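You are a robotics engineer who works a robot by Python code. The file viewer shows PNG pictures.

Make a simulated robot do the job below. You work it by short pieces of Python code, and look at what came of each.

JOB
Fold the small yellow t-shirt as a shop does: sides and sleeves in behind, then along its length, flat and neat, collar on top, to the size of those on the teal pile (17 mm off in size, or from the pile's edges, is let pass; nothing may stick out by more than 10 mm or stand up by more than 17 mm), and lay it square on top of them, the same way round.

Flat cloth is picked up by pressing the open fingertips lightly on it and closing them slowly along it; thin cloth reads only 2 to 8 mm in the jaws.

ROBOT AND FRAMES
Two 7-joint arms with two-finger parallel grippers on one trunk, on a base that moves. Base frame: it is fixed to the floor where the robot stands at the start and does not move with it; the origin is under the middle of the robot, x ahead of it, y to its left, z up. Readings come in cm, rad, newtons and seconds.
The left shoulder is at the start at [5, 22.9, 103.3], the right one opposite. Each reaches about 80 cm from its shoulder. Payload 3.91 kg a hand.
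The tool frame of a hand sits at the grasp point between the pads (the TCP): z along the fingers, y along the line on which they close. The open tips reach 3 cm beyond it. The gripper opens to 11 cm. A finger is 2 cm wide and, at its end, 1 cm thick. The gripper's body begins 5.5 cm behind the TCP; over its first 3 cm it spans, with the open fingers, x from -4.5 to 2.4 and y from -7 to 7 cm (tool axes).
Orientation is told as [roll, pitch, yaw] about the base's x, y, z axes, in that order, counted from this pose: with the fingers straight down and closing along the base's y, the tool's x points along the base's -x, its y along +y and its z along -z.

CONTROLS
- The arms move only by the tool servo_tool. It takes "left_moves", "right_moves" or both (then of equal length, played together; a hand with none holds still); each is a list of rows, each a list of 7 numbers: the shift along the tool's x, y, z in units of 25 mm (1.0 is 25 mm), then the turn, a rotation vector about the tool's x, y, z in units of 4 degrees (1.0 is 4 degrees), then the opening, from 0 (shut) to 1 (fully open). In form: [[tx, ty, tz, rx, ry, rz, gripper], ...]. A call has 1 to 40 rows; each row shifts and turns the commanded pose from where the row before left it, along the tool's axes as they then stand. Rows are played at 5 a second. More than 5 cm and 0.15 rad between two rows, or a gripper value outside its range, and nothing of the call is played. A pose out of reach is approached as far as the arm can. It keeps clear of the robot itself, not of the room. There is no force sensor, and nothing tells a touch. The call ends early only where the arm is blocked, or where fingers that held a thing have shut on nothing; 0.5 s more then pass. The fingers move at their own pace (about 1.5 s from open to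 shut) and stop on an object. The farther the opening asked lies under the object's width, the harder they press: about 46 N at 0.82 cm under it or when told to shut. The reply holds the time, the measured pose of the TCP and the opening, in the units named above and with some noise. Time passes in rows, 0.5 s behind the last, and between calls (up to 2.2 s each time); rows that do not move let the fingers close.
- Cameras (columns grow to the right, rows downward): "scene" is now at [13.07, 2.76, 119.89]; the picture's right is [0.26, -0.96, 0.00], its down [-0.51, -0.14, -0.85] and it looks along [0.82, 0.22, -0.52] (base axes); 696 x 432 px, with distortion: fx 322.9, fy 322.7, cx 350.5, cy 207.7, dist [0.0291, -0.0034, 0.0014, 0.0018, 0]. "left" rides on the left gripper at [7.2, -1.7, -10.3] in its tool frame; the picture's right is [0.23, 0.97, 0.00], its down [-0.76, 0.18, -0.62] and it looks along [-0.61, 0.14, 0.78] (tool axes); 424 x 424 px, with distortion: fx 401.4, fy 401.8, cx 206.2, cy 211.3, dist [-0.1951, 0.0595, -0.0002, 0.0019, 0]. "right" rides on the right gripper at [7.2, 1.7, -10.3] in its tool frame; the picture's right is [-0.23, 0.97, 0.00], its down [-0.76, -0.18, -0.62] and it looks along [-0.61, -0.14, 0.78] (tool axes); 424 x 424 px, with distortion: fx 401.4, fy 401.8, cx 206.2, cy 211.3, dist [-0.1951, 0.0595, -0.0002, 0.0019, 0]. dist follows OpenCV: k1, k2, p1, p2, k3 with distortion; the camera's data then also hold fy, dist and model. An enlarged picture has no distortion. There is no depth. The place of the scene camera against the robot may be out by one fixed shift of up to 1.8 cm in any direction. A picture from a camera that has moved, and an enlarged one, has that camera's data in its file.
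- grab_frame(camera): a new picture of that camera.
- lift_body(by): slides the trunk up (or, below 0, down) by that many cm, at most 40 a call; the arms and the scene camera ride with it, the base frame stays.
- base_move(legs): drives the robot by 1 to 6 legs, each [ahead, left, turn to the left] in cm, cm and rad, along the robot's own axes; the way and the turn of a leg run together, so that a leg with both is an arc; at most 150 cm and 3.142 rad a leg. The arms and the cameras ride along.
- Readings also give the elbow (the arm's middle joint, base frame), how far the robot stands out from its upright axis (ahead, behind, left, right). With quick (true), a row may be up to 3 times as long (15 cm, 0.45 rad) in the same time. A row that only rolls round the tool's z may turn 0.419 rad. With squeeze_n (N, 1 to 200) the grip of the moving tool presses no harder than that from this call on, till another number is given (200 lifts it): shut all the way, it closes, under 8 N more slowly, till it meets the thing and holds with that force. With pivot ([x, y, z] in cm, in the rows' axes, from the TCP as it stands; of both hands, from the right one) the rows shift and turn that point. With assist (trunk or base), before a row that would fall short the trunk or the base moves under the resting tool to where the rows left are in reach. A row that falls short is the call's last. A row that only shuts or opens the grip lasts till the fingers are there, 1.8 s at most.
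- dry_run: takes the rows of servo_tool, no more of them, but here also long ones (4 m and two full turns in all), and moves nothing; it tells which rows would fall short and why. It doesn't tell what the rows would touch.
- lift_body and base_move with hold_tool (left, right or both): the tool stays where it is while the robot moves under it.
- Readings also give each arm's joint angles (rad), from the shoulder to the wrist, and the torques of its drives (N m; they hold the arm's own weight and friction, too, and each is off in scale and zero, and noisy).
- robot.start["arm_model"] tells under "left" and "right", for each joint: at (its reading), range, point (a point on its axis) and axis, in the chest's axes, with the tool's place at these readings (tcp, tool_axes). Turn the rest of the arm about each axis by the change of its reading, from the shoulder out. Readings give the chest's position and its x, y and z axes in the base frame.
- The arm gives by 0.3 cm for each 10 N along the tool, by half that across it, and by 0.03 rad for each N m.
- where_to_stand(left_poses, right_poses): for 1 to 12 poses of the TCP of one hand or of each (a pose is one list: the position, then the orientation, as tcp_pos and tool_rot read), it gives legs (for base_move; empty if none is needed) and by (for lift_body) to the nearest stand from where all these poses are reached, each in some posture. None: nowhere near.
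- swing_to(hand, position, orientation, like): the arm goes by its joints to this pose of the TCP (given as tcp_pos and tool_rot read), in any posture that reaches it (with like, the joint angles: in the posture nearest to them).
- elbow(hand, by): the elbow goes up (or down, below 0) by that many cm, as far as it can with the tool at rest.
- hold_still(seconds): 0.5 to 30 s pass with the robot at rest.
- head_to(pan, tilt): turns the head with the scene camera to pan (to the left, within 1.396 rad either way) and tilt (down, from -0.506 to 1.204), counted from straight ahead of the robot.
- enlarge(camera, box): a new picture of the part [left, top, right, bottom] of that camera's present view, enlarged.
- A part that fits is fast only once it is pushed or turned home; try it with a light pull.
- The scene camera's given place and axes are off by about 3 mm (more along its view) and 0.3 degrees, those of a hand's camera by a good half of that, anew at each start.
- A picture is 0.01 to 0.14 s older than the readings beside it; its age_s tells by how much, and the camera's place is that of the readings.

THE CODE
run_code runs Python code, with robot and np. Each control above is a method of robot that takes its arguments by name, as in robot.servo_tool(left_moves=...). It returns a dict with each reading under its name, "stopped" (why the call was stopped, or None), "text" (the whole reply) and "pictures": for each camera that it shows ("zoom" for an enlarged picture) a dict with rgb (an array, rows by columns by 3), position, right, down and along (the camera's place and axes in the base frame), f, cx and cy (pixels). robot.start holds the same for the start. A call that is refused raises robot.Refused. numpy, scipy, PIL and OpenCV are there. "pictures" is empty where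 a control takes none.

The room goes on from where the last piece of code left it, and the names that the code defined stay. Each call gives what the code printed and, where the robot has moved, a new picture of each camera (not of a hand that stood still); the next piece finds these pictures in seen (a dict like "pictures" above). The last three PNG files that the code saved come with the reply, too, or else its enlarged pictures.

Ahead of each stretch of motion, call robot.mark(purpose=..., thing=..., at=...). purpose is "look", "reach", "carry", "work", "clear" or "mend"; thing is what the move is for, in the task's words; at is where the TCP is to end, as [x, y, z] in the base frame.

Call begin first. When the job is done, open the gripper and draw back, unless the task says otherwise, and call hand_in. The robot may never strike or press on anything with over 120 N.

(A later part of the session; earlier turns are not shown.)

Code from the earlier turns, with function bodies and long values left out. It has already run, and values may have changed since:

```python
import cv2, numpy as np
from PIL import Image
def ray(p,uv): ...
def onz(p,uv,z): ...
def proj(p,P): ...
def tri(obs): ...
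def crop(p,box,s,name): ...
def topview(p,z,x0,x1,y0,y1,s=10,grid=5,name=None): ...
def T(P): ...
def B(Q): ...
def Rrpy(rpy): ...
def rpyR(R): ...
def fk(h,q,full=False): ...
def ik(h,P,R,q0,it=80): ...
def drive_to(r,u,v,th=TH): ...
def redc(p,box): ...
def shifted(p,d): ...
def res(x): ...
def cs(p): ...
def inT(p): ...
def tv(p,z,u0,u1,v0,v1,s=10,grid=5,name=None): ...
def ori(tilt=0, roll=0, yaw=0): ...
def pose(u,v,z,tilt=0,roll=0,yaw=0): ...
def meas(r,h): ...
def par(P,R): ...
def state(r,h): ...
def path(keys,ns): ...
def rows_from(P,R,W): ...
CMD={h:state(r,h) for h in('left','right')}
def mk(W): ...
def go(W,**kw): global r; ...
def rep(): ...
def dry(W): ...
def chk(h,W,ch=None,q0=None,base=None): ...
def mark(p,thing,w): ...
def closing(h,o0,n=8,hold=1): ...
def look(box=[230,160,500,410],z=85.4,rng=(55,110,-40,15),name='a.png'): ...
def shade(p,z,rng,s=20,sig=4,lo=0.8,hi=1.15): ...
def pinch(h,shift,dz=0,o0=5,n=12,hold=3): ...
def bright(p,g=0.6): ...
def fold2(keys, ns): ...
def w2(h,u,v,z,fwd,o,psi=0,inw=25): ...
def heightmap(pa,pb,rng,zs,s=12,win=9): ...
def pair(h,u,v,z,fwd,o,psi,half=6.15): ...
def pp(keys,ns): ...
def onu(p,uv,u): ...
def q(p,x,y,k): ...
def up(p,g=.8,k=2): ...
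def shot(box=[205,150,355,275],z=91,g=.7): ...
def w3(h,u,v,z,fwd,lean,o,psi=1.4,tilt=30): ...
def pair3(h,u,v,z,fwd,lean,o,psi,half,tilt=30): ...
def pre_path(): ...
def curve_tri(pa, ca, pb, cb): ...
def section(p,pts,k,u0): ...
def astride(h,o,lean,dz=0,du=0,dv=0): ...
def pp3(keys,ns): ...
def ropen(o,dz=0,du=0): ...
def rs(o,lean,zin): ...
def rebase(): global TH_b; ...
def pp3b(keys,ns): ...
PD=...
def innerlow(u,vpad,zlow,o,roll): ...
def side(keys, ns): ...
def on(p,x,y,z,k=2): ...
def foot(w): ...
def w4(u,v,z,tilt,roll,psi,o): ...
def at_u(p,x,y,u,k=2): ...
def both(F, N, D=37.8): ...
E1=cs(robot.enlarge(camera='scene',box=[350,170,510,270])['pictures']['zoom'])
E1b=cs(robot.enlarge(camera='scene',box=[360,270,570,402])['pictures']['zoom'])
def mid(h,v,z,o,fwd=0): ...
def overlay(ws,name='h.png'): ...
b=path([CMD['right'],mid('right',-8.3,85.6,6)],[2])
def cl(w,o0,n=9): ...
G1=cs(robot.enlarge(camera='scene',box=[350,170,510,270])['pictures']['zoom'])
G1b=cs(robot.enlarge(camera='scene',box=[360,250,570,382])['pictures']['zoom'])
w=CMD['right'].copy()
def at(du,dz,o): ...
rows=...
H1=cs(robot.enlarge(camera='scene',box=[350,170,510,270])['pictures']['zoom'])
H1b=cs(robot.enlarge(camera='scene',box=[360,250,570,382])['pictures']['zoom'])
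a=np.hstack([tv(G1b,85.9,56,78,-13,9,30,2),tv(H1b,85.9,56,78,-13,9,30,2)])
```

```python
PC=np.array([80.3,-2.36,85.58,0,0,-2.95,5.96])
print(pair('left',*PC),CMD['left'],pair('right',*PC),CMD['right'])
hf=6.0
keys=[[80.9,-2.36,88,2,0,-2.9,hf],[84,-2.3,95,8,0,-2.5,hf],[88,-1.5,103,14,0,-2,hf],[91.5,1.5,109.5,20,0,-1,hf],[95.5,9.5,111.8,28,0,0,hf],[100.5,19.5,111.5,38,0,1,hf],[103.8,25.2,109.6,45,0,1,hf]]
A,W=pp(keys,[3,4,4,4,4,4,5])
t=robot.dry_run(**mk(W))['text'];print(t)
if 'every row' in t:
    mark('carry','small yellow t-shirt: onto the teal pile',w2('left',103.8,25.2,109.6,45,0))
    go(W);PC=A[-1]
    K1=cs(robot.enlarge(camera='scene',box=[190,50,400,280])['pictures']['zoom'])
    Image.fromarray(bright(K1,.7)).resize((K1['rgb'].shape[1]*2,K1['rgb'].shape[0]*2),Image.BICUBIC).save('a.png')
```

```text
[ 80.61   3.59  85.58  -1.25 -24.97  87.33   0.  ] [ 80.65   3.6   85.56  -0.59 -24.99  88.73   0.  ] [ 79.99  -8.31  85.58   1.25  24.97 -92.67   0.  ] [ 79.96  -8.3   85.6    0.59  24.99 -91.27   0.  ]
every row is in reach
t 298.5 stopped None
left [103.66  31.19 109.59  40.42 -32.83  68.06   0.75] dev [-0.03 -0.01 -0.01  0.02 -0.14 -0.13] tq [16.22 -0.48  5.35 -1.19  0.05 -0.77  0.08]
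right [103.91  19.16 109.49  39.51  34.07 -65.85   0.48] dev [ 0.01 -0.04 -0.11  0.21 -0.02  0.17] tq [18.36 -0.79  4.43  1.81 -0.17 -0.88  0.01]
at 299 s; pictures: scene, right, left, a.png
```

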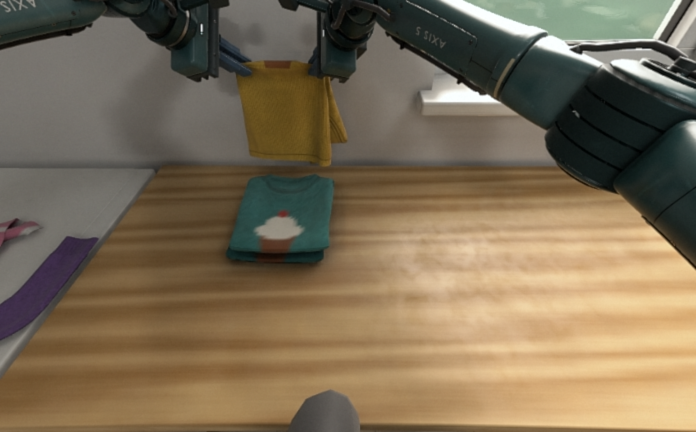

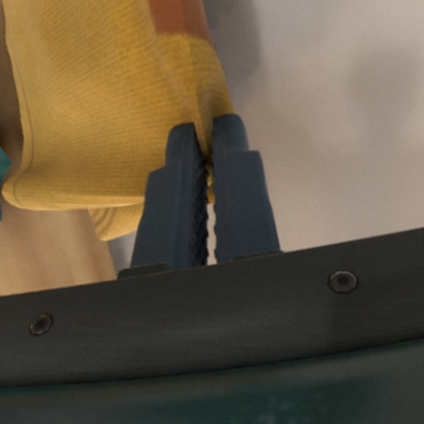

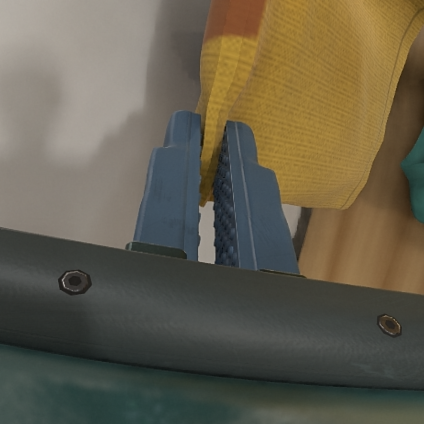

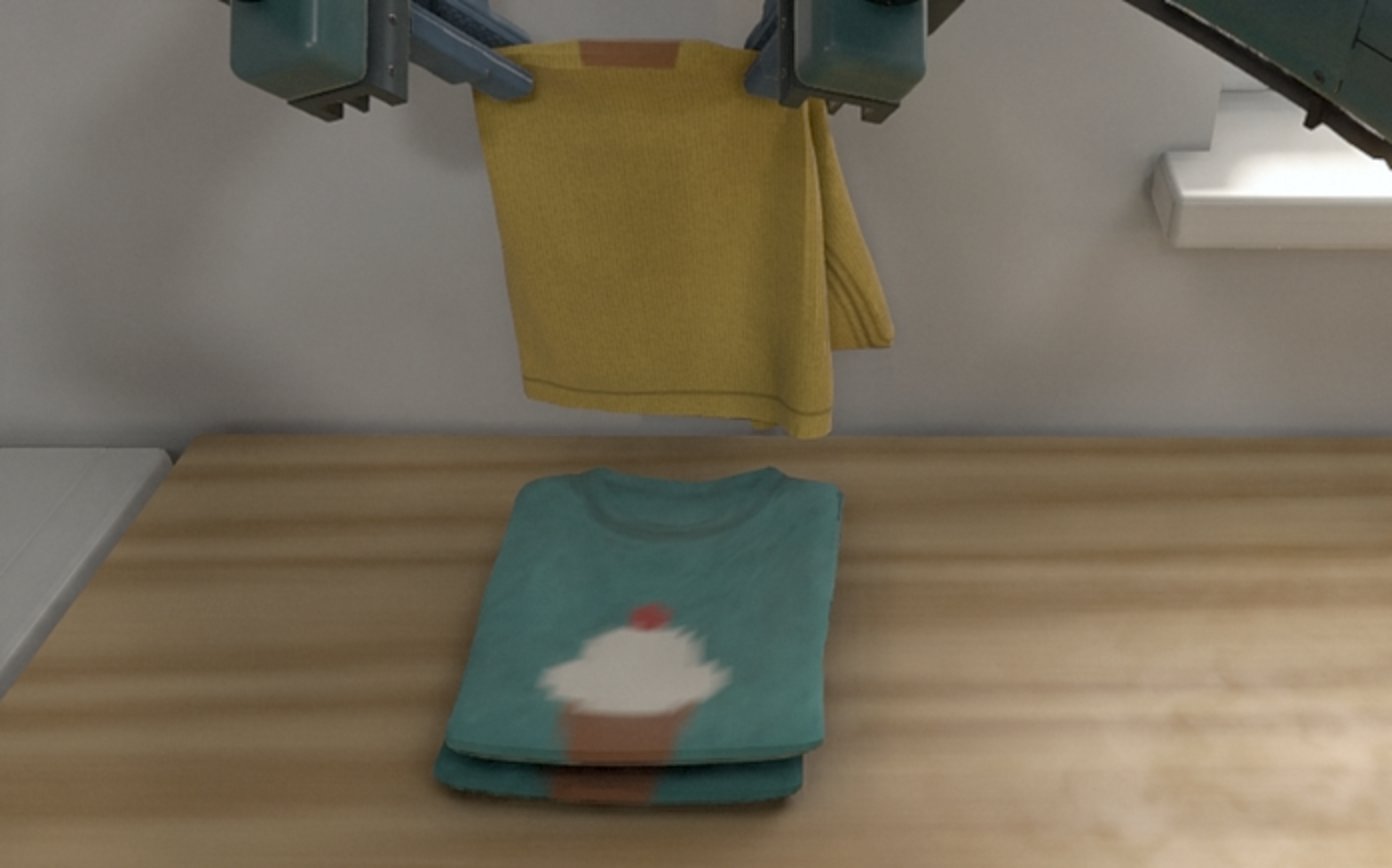

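```python
K2=cs(robot.enlarge(camera='scene',box=[220,45,380,185])['pictures']['zoom'])
Image.fromarray(bright(K2,.6)).resize((1392,868),Image.BICUBIC).save('a.png')
pr=robot.grab_frame(camera='right')['pictures']['right'];pl=robot.grab_frame(camera='left')['pictures']['left']
Image.fromarray(up(pr,.7,3)[:900,:900]).save('r.png');Image.fromarray(up(pl,.7,3)[:900,372:]).save('l.png')
```

```text
at 300 s; pictures: a.png, r.png, l.png
```

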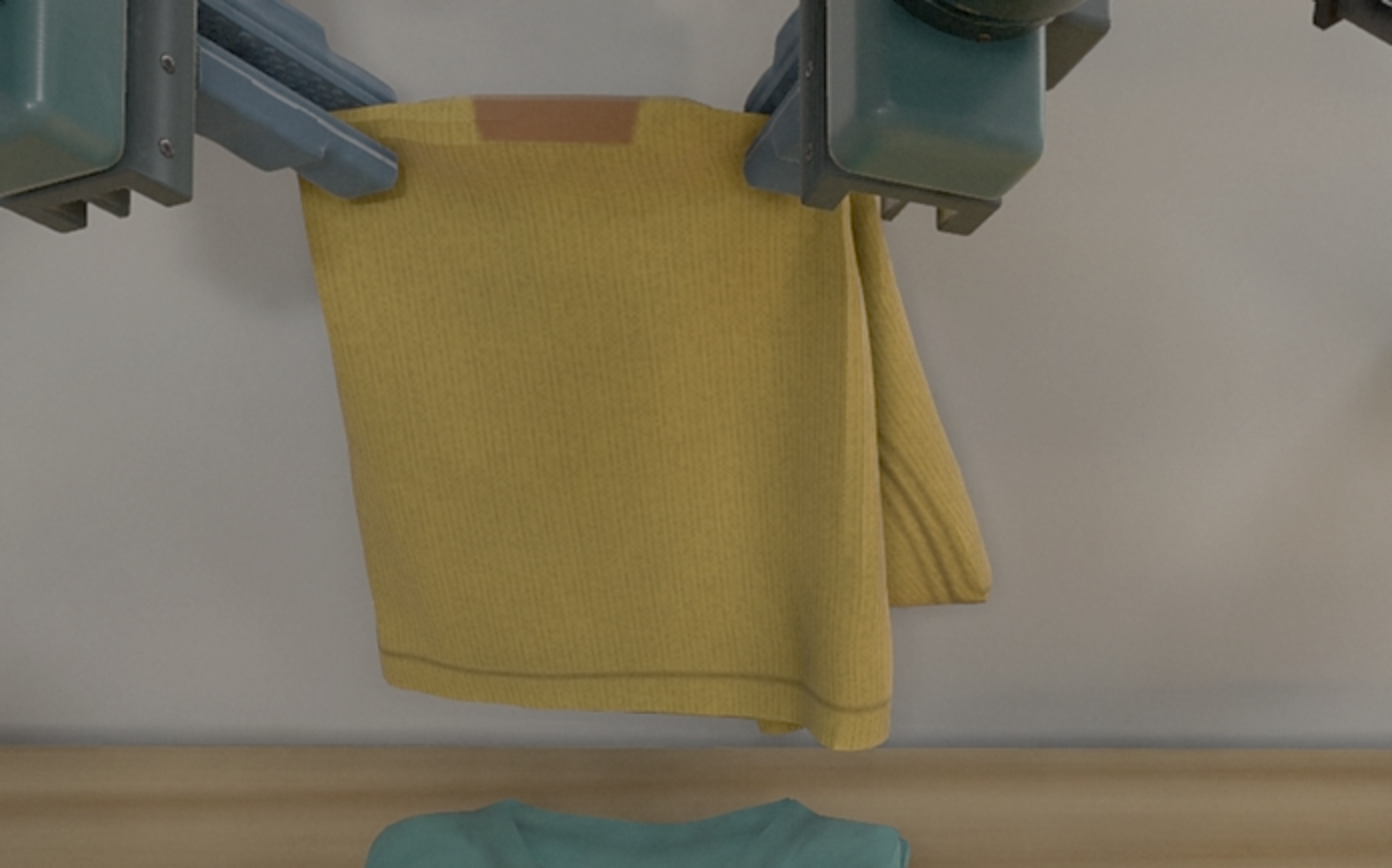

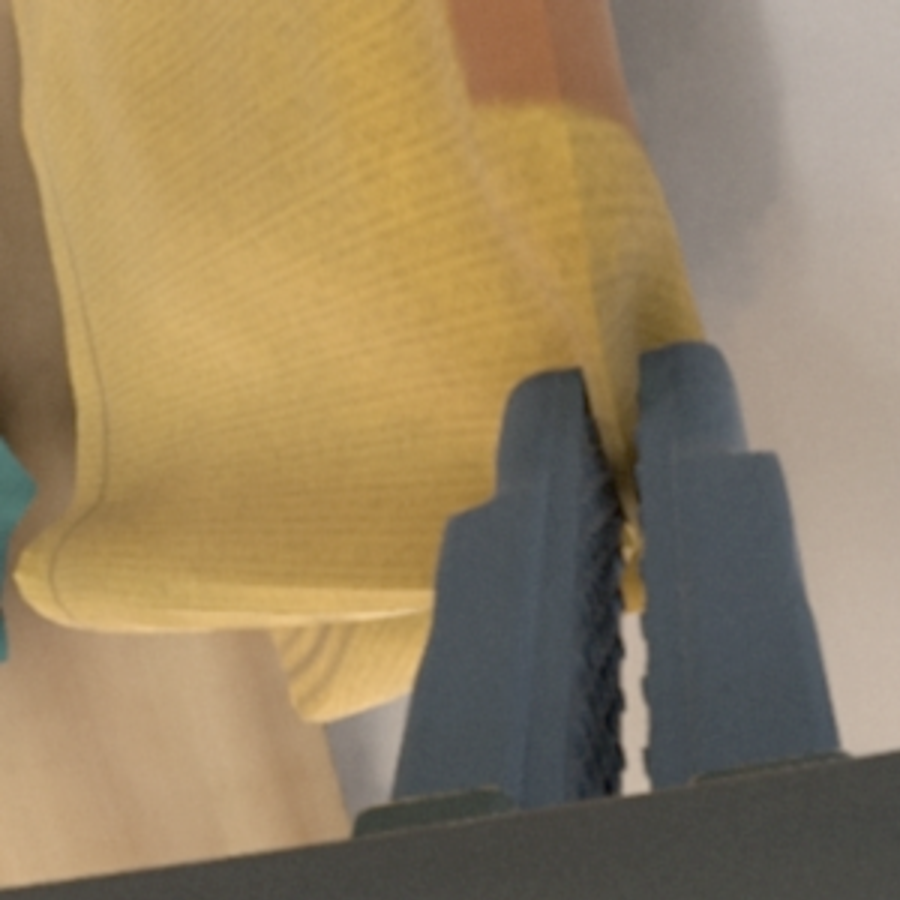

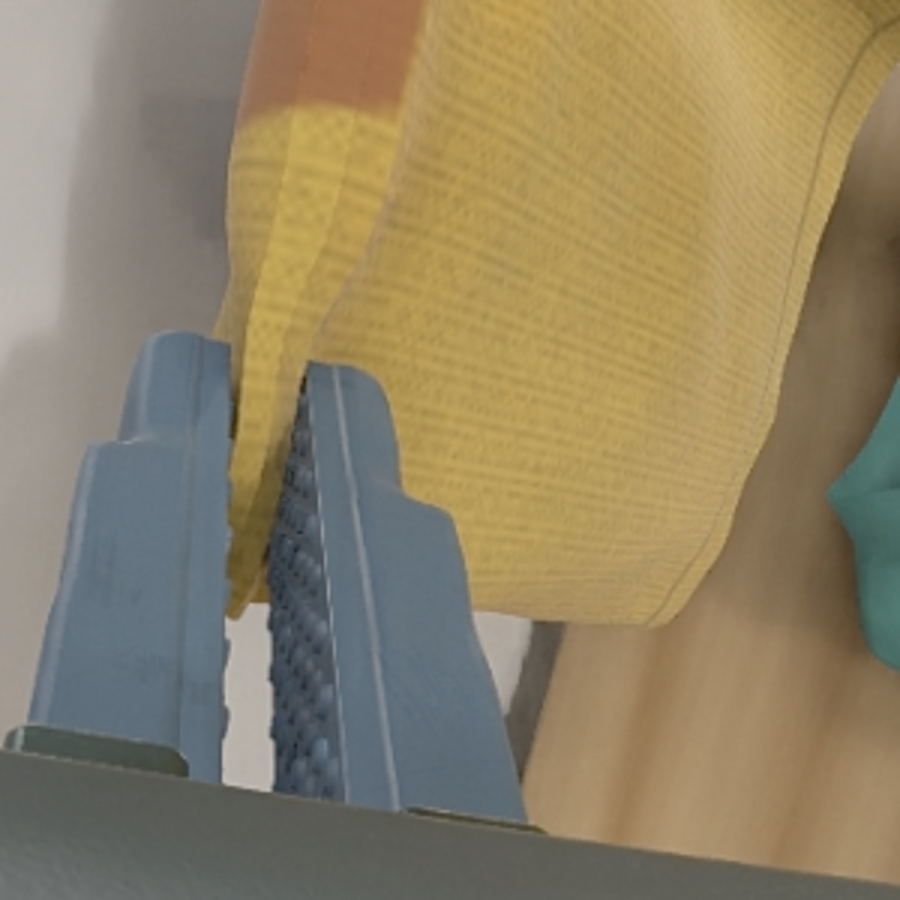

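```python
for n,a,p,b in[('R shoulder',(988,600),pr,(315,722)),('hem R near',(848,750),pr,(15,575)),('hem R out',(888,735),pr,(65,625)),('hem R kink',(803,728),pr,(78,500)),('hem L',(386,684),pl,(665+372,625)),('cup R',(634,143),pr,(472,108)),('cup L',(480,140),pl,(400+372,118))]:
    X,e=tri([q(K2,*a,2),q(p,*b,3)]);print(n,T(X),np.round(e,1))
for a in[(300,180),(852,200),(880,200),(765,730)]: print(a,[np.round(at_u(K2,*a,u),1).tolist() for u in(103,105,107)])
```

```text
R shoulder [105.4   13.34  93.73] [1.6 1.5]
hem R near [99.93 18.3  91.08] [2.6 2.4]
hem R out [100.75  16.9   91.15] [1.4 1.3]
hem R kink [101.97  19.85  90.6 ] [0.1 0.1]
hem L [103.59  34.54  91.23] [1.6 1.5]
cup R [102.19  23.29 110.33] [1.4 2.6]
cup L [101.59  27.48 110.67] [1.8 3.2]
(300, 180) [[103.0, 33.4, 108.9], [105.0, 34.1, 108.2], [107.0, 34.8, 107.5]]
(852, 200) [[103.0, 17.3, 108.5], [105.0, 17.5, 107.7], [107.0, 17.7, 107.0]]
(880, 200) [[103.0, 16.5, 108.5], [105.0, 16.7, 107.7], [107.0, 16.8, 107.0]]
(765, 730) [[103.0, 21.3, 89.8], [105.0, 21.6, 88.4], [107.0, 21.9, 87.0]]
at 300 s; pictures: none, as the robot has not moved
```

```python
keys=[[103.6,25.1,106.5,45,0,0.6,hf],[99.2,25.05,105.2,46,0,0.5,hf],[95,25,102.3,47,0,0.4,hf],[90.5,25,98.2,48,0,0.3,hf],[86,24.95,94,48,0,0.3,hf],[82.9,24.95,91.5,48,0,0.3,hf],[81.3,24.95,90.6,48,0,0.3,hf]]
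A,W=pp(keys,[3,3,3,3,3,3,3])
t=robot.dry_run(**mk(W))['text'];print(t)
if 'every row' in t:
    mark('carry','small yellow t-shirt: onto the teal pile',w2('left',81.3,24.95,90.6,48,0))
    go(W);PC=A[-1]
    Z=shot([205,150,355,275],91)
```

```text
every row is in reach
t 304.1 stopped None
left [ 81.28  30.89  90.6   42.65 -34.51  65.06   0.75] dev [ 0.01 -0.06  0.    0.14  0.14 -0.13] tq [ 9.07  0.85  5.18  1.35 -0.34 -0.28  0.07]
right [ 81.28  18.96  90.6   42.26  35.07 -64.39   0.48] dev [-0.05  0.01  0.    0.1  -0.02  0.14] tq [12.41 -1.29  5.38  3.1  -0.54 -0.28  0.03]
at 304 s; pictures: scene, right, left, b.png, a.png
```

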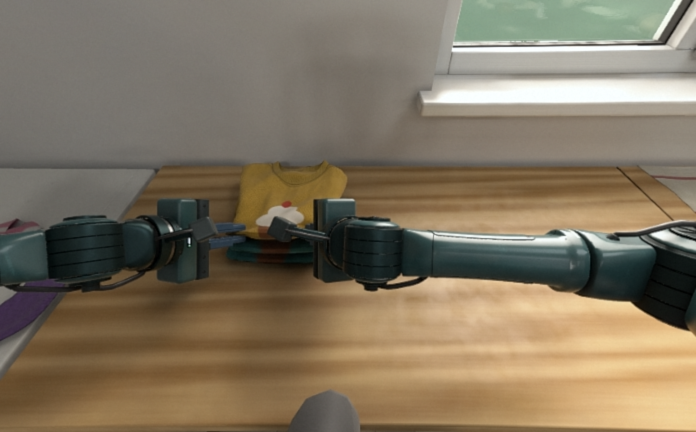

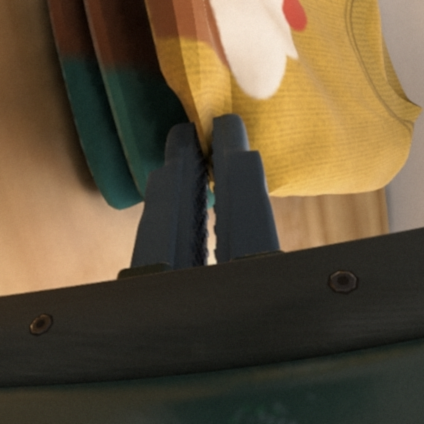

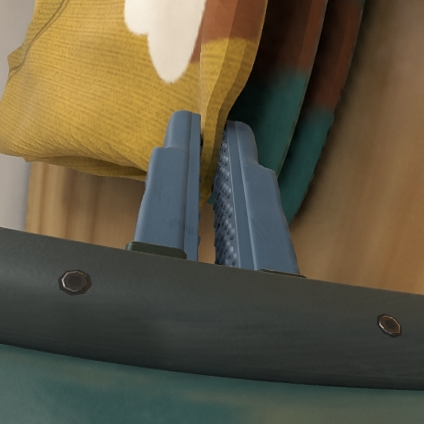

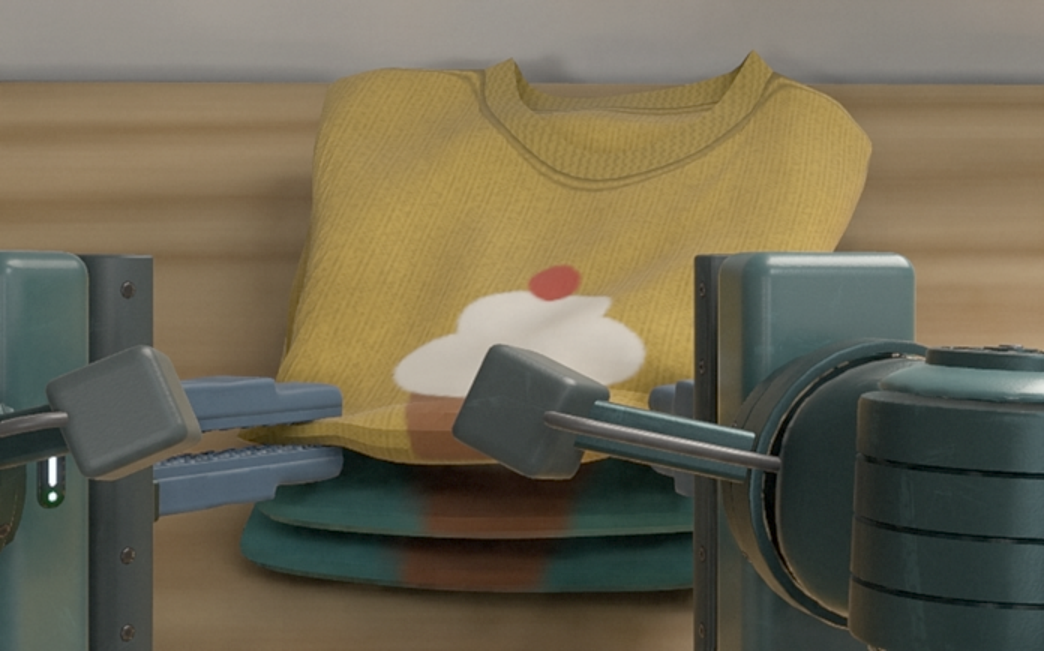

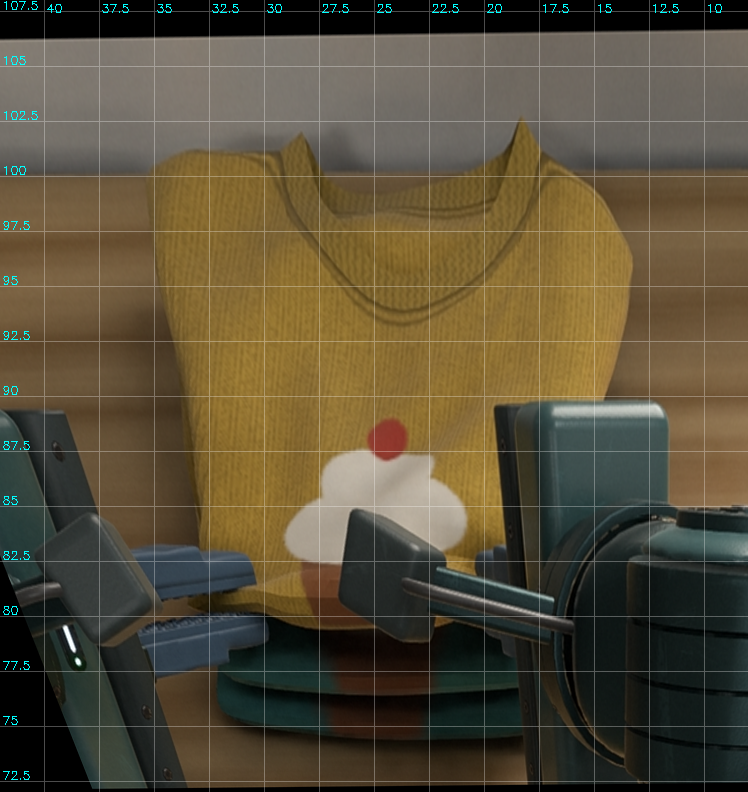

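```python
print(PD)
Image.fromarray(up(seen['left'],.7)).save('l.png');Image.fromarray(up(seen['right'],.7)).save('r.png')
M1=cs(robot.enlarge(camera='scene',box=[225,150,360,235])['pictures']['zoom']);Image.fromarray(bright(M1,.7)).resize((1392,868),Image.BICUBIC).save('a.png')
pl=seen['left'];pr=seen['right']
```

```text
[100.    -7.    86.9    0.    33.     0.     0.     6.95]
at 305 s; pictures: l.png, r.png, a.png
```

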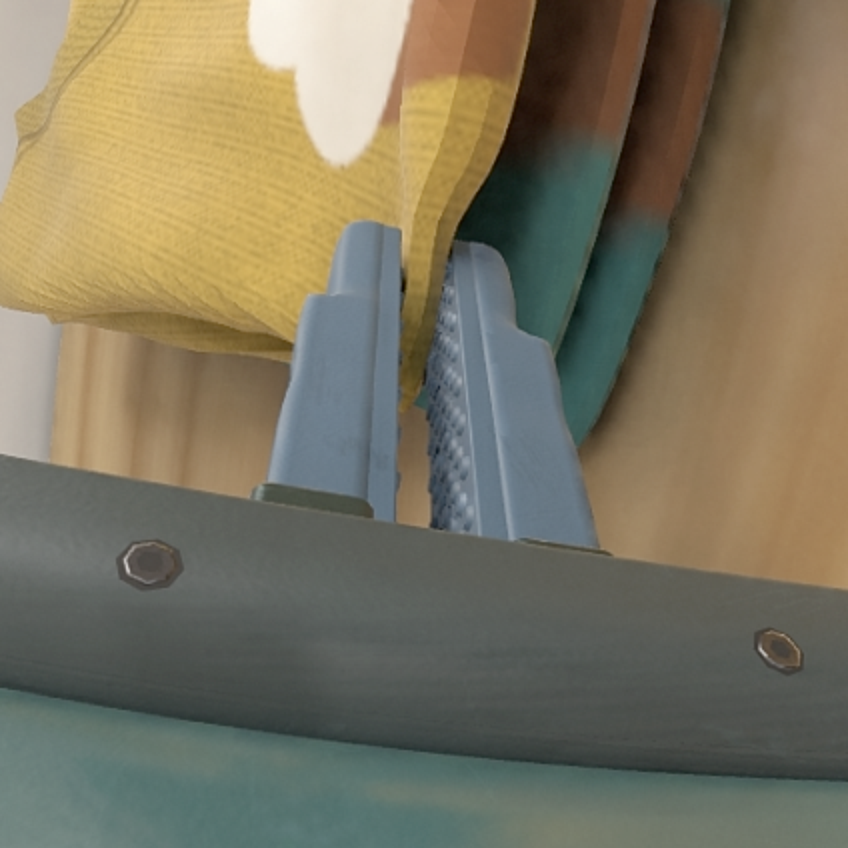

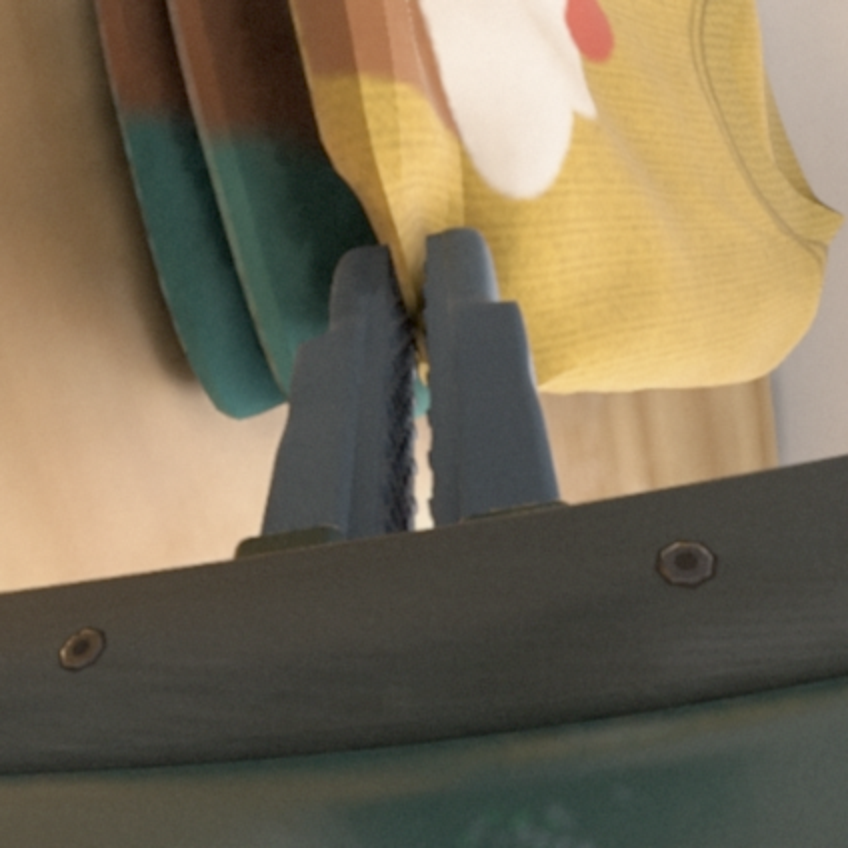

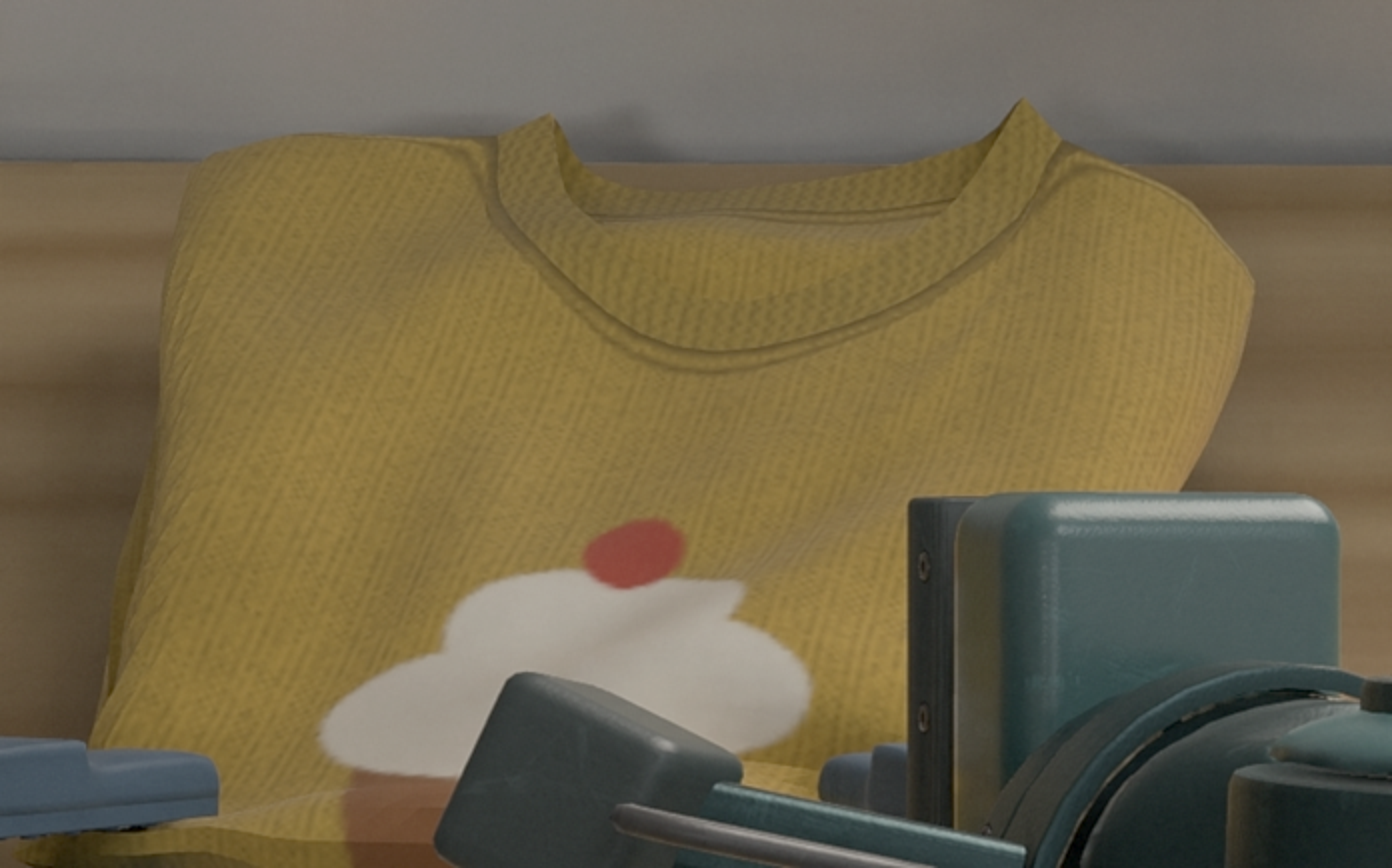

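```python
for n,a,p,b in[('R tip',(1022,98),pr,(843,213)),('R collar base',(1062,140),pr,(829,243)),('R shoulder',(1253,285),pr,(770,372)),('cherry',(634,553),pr,(590,22)),('L tip',(548,114),pl,(17,108)),('L collar base',(497,137),pl,(17,147)),('L shoulder',(205,158),pl,(0,300)),('cream R',(811,690),pr,(525,198)),('cream L',(320,735),pl,(340,165))]:
    X,e=tri([q(M1,*a,2),q(p,*b,2)]);print(n,T(X),np.round(e,1))
for a in[(52,321),(120,335),(200,352),(290,360)]: print('hem L edge',[np.round(on(pl,*a,z),1).tolist() for z in(89.3,90.3)])
```

```text
R tip [101.54  18.18  91.74] [0.6 0.4]
R collar base [100.3   17.27  91.54] [0.8 0.5]
R shoulder [97.43 13.3  90.01] [0.2 0.2]
cherry [87.59 24.18 91.42] [2.4 1.9]
L tip [101.46  28.11  91.2 ] [3.5 2. ]
L collar base [101.3   29.36  90.88] [1.3 0.8]
L shoulder [99.34 34.78 91.59] [1.7 0.9]
cream R [82.74 20.37 92.64] [3. 3.]
cream L [82.88 28.84 91.49] [0.5 0.4]
hem L edge [[99.8, 35.5, 89.3], [97.5, 35.0, 90.3]]
hem L edge [[94.4, 34.8, 89.3], [92.5, 34.4, 90.3]]
hem L edge [[89.7, 34.2, 89.3], [88.2, 33.8, 90.3]]
hem L edge [[85.8, 33.4, 89.3], [84.7, 33.1, 90.3]]
at 305 s; pictures: none, as the robot has not moved
```

```python
def feet(w): return np.array([T(a) for a in foot(w).reshape(-1,3)])
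for z,o in[(90.6,0.75),(90.6,2.3),(91.1,2.3)]:
    f=feet(pair('left',81.3,24.95,z,48,o,0.3,hf));print(z,o,f[f[:,2].argmin()])
keys=[[81.3,24.95,91.1,48,2.3,0.3,hf],[81.3,24.95,91.1,48,2.3,0.3,hf],[78.9,24.95,93.3,46,2.5,0.3,hf+1.3],[78,24.95,96.5,38,3,0.3,hf+2.5]]
A,W=pp(keys,[1,2,3,2])
HL=w3('left',95.5,33.0,97.5,0,8,4,0);HR=w3('right',94.5,13.5,97.5,0,12,4.4,-15)
W['left']=np.vstack([W['left'],path([W['left'][-1],(W['left'][-1]+HL)/2+[0,1.5,3,0,0,0,0],HL],[6,6])])
W['right']=np.vstack([W['right'],path([W['right'][-1],(W['right'][-1]+HR)/2+[0,-1.5,3,0,0,0,0],HR],[6,6])])
print(W['left'][[7,13,-1]],W['right'][[7,13,-1]])
dry(W)
```

```text
90.6 0.75 [80.66 31.85 89.3 ]
90.6 2.3 [80.14 31.85 88.72]
91.1 2.3 [80.14 31.85 89.22]
[[ 77.96  33.45  96.5   34.07 -30.44  72.04   3.  ]
 [ 86.73  34.72 100.    32.03 -19.22  36.02   3.5 ]
 [ 95.5   33.    97.5   30.    -8.     0.     4.  ]] [[ 78.04  16.45  96.5   33.76  30.79 -71.42   3.  ]
 [ 86.27  13.48 100.    32.87  16.9  -44.39   3.7 ]
 [ 94.5   13.5   97.5   31.98   3.01 -17.36   4.4 ]]
every row is in reach
at 305 s; pictures: scene
```

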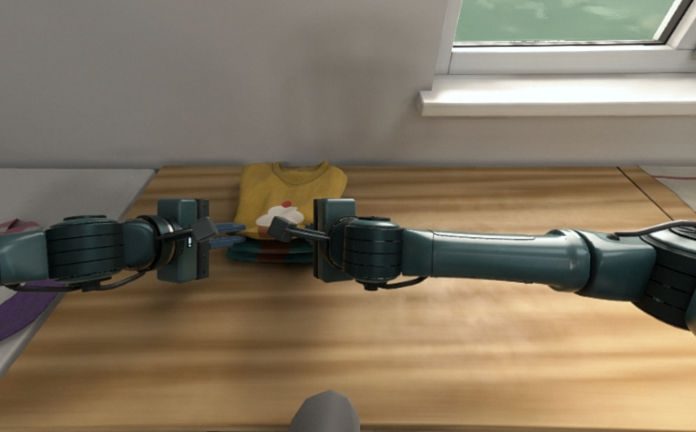

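```python
mark('mend','small yellow t-shirt: shoulders too wide',HL)
go(W)
Z=shot([205,150,355,275],91)
overlay({})
```

```text
Traceback (most recent call last):
  File "code131", line 2, in <module>
    go(W)
    ~~^^^
  File "code16", line 30, in go
    r=robot.servo_tool(**mk(W),**kw)
Refused: row 12 steps farther than a row can; nothing moved
at 305 s; pictures: scene
```

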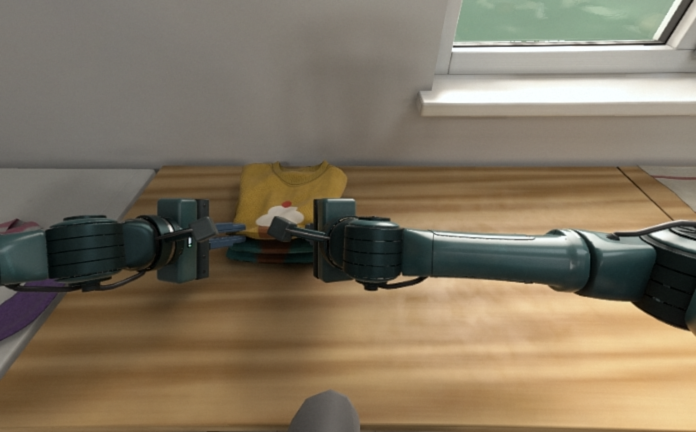

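```python
A,W=pp(keys,[1,2,3,2])
for h,H,dv in(('left',HL,1.5),('right',HR,-1.5)):
    W[h]=np.vstack([W[h],path([W[h][-1],(W[h][-1]+H)/2+[0,dv,3,0,0,0,0],H],[8,8])])
m=mk(W);print({k:np.linalg.norm(np.array(v)[:,3:6],axis=1).max()*4 for k,v in m.items()})
go(W)
Z=shot([205,150,355,275],91)
overlay({})
```

```text
{'left_moves': np.float64(7.170094790991535), 'right_moves': np.float64(6.066475458004)}
t 310.4 stopped None
left [95.43 32.99 97.5  29.82 -8.24 -0.15  4.01] dev [-0.07 -0.01  0.   -0.18 -0.24 -0.15] tq [14.91 -0.64  5.29 -1.15 -0.26 -0.34  0.09]
right [ 94.48  13.53  97.41  31.78   3.04 -17.28   4.35] dev [-0.02  0.03 -0.09 -0.2   0.03  0.09] tq [17.34  0.18  5.62 -0.08 -0.55 -0.11  0.13]
at 310 s; pictures: scene, right, left, b.png, a.png, h.png
```

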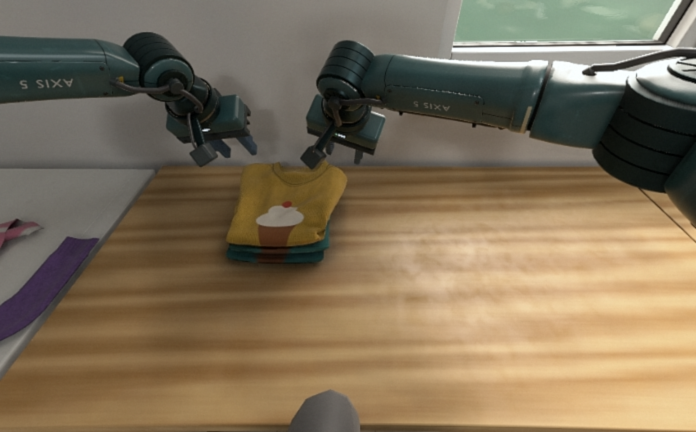

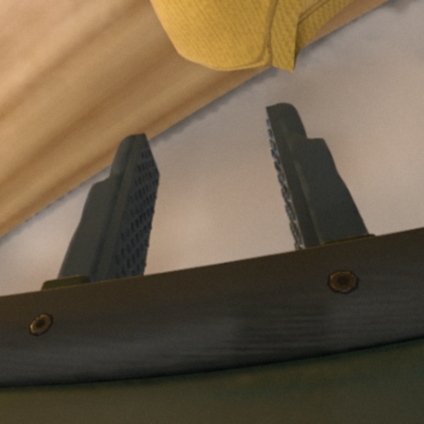

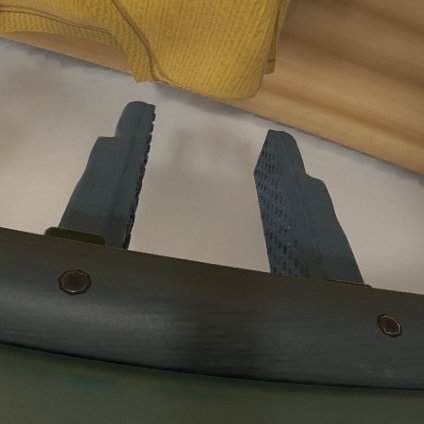

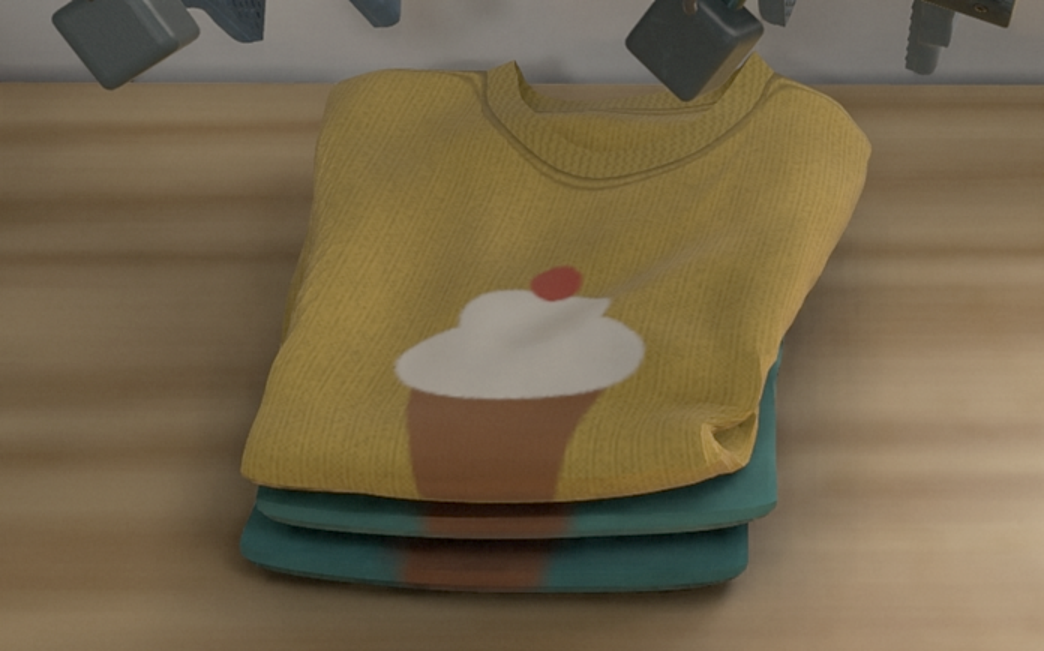

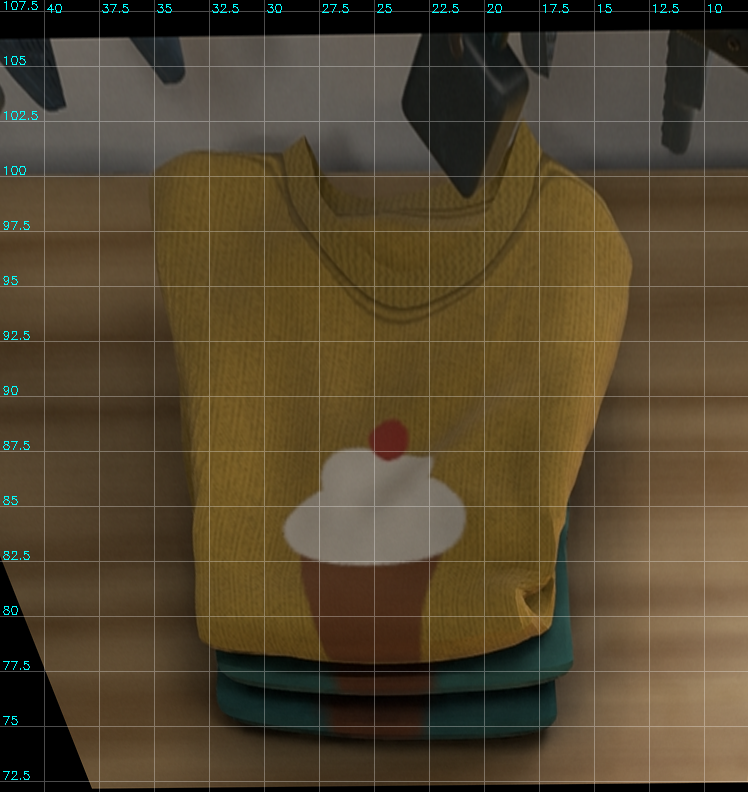

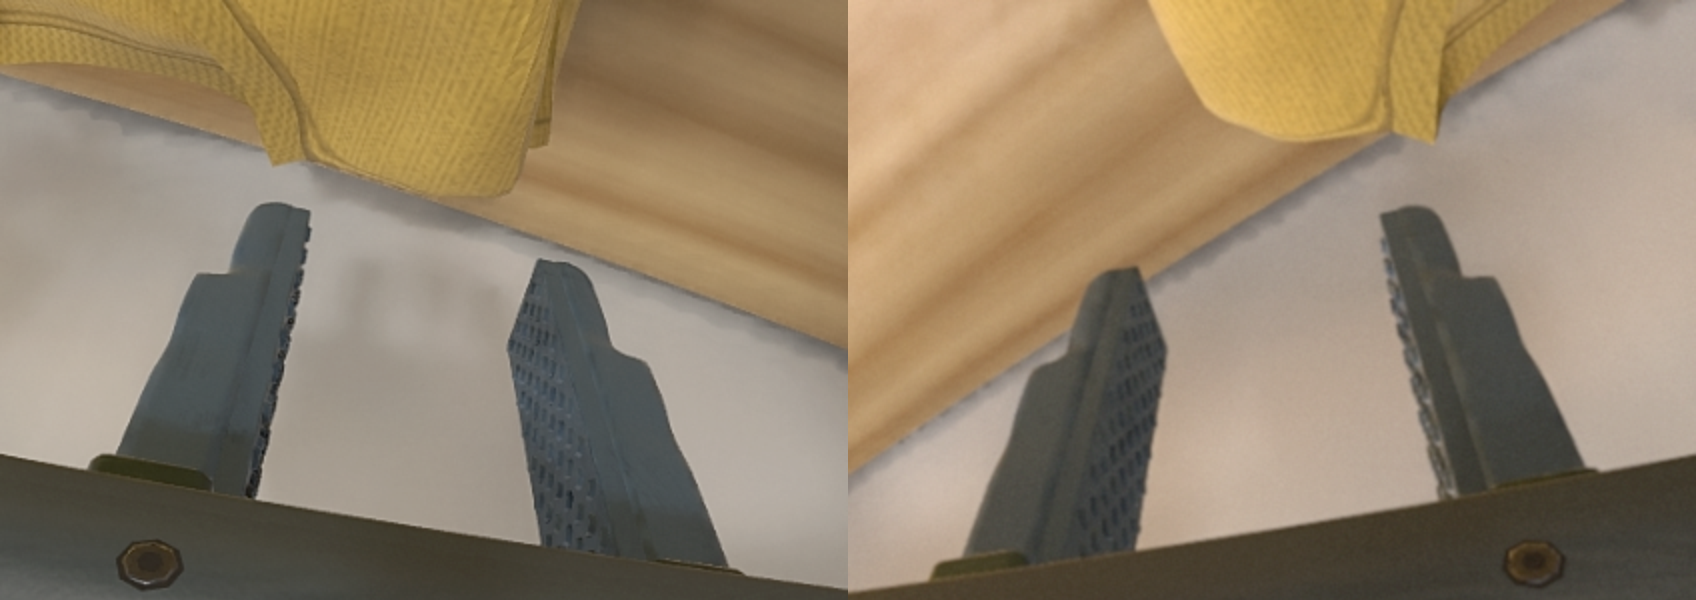

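```python
N1=cs(robot.enlarge(camera='scene',box=[270,205,350,255])['pictures']['zoom']);Image.fromarray(bright(N1,.6)).resize((1392,868),Image.BICUBIC).save('a.png')
M2=cs(robot.enlarge(camera='scene',box=[225,150,360,235])['pictures']['zoom'])
pl=seen['left'];pr=seen['right']
np.set_printoptions(linewidth=220,precision=1,suppress=True)
zs=np.arange(88.5,94,.1)
Hm,cf=heightmap(M2,pl,(92,103,22,37),zs,12,6);print('v',np.arange(36.5,22,-1))
for i in range(6,132,12): print('%.1f'%(103-i/12),np.where(cf>.4,Hm,0)[i,6::12])
Hm,cf=heightmap(M2,pr,(92,103,11,24),zs,12,6);print('v',np.arange(23.5,11,-1))
for i in range(6,132,12): print('%.1f'%(103-i/12),np.where(cf>.4,Hm,0)[i,6::12])
np.set_printoptions(precision=2)
Image.fromarray(bright(M2,.6)).resize((1392,868),Image.BICUBIC).save('b.png')
```

```text
v [36.5 35.5 34.5 33.5 32.5 31.5 30.5 29.5 28.5 27.5 26.5 25.5 24.5 23.5 22.5]
102.5 [ 0.   0.  89.9 91.6 88.9 88.9 90.5  0.   0.   0.   0.   0.   0.   0.   0. ]
101.5 [ 0.   0.   0.  89.  89.  88.9  0.   0.   0.   0.   0.   0.   0.   0.   0. ]
100.5 [ 0.   0.   0.  89.  89.   0.   0.   0.   0.   0.  92.7  0.   0.   0.   0. ]
99.5 [ 0.   0.   0.  89.1 89.1  0.   0.  91.  91.1 93.  93.1  0.   0.   0.   0. ]
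98.5 [ 0.   0.   0.   0.   0.   0.   0.  91.  91.1 93.9 91.2  0.   0.  91.3 91.1]
97.5 [ 0.   0.  91.8  0.   0.   0.   0.   0.  91.2 91.3 91.3  0.   0.   0.   0. ]
96.5 [ 0.   0.  91.9  0.   0.   0.   0.   0.  91.4 91.4  0.   0.   0.   0.   0. ]
95.5 [93.  0.  0.  0.  0.  0.  0.  0.  0.  0.  0.  0.  0.  0.  0.]
94.5 [0. 0. 0. 0. 0. 0. 0. 0. 0. 0. 0. 0. 0. 0. 0.]
93.5 [0. 0. 0. 0. 0. 0. 0. 0. 0. 0. 0. 0. 0. 0. 0.]
92.5 [0. 0. 0. 0. 0. 0. 0. 0. 0. 0. 0. 0. 0. 0. 0.]
v [23.5 22.5 21.5 20.5 19.5 18.5 17.5 16.5 15.5 14.5 13.5 12.5 11.5]
102.5 [ 0.   0.   0.   0.   0.   0.   0.  90.1 90.  89.9 89.9 88.5 88.5]
101.5 [ 0.   0.   0.   0.   0.   0.   0.   0.  91.3 91.1 88.5 88.9 88.8]
100.5 [ 0.   0.   0.   0.   0.   0.   0.   0.  92.  88.8 88.5 88.5  0. ]
99.5 [ 0.   0.   0.   0.   0.   0.   0.   0.  92.8 88.8 88.8 88.9  0. ]
98.5 [ 0.   0.   0.   0.   0.   0.   0.   0.   0.   0.  89.3 89.3  0. ]
97.5 [ 0.   0.   0.   0.   0.  93.6 92.6  0.   0.  89.7 89.6 89.6  0. ]
96.5 [ 0.   0.   0.   0.   0.  93.8 92.6 91.8  0.  89.8 89.7 89.7  0. ]
95.5 [ 0.   0.   0.   0.   0.  93.9 92.8  0.   0.   0.  89.7 89.7  0. ]
94.5 [ 0.   0.   0.   0.   0.   0.   0.   0.   0.   0.  89.8 89.8  0. ]
93.5 [0. 0. 0. 0. 0. 0. 0. 0. 0. 0. 0. 0. 0.]
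92.5 [ 0.   0.   0.   0.   0.   0.   0.   0.   0.   0.   0.  89.2 90.1]
at 310 s; pictures: a.png, b.png
```

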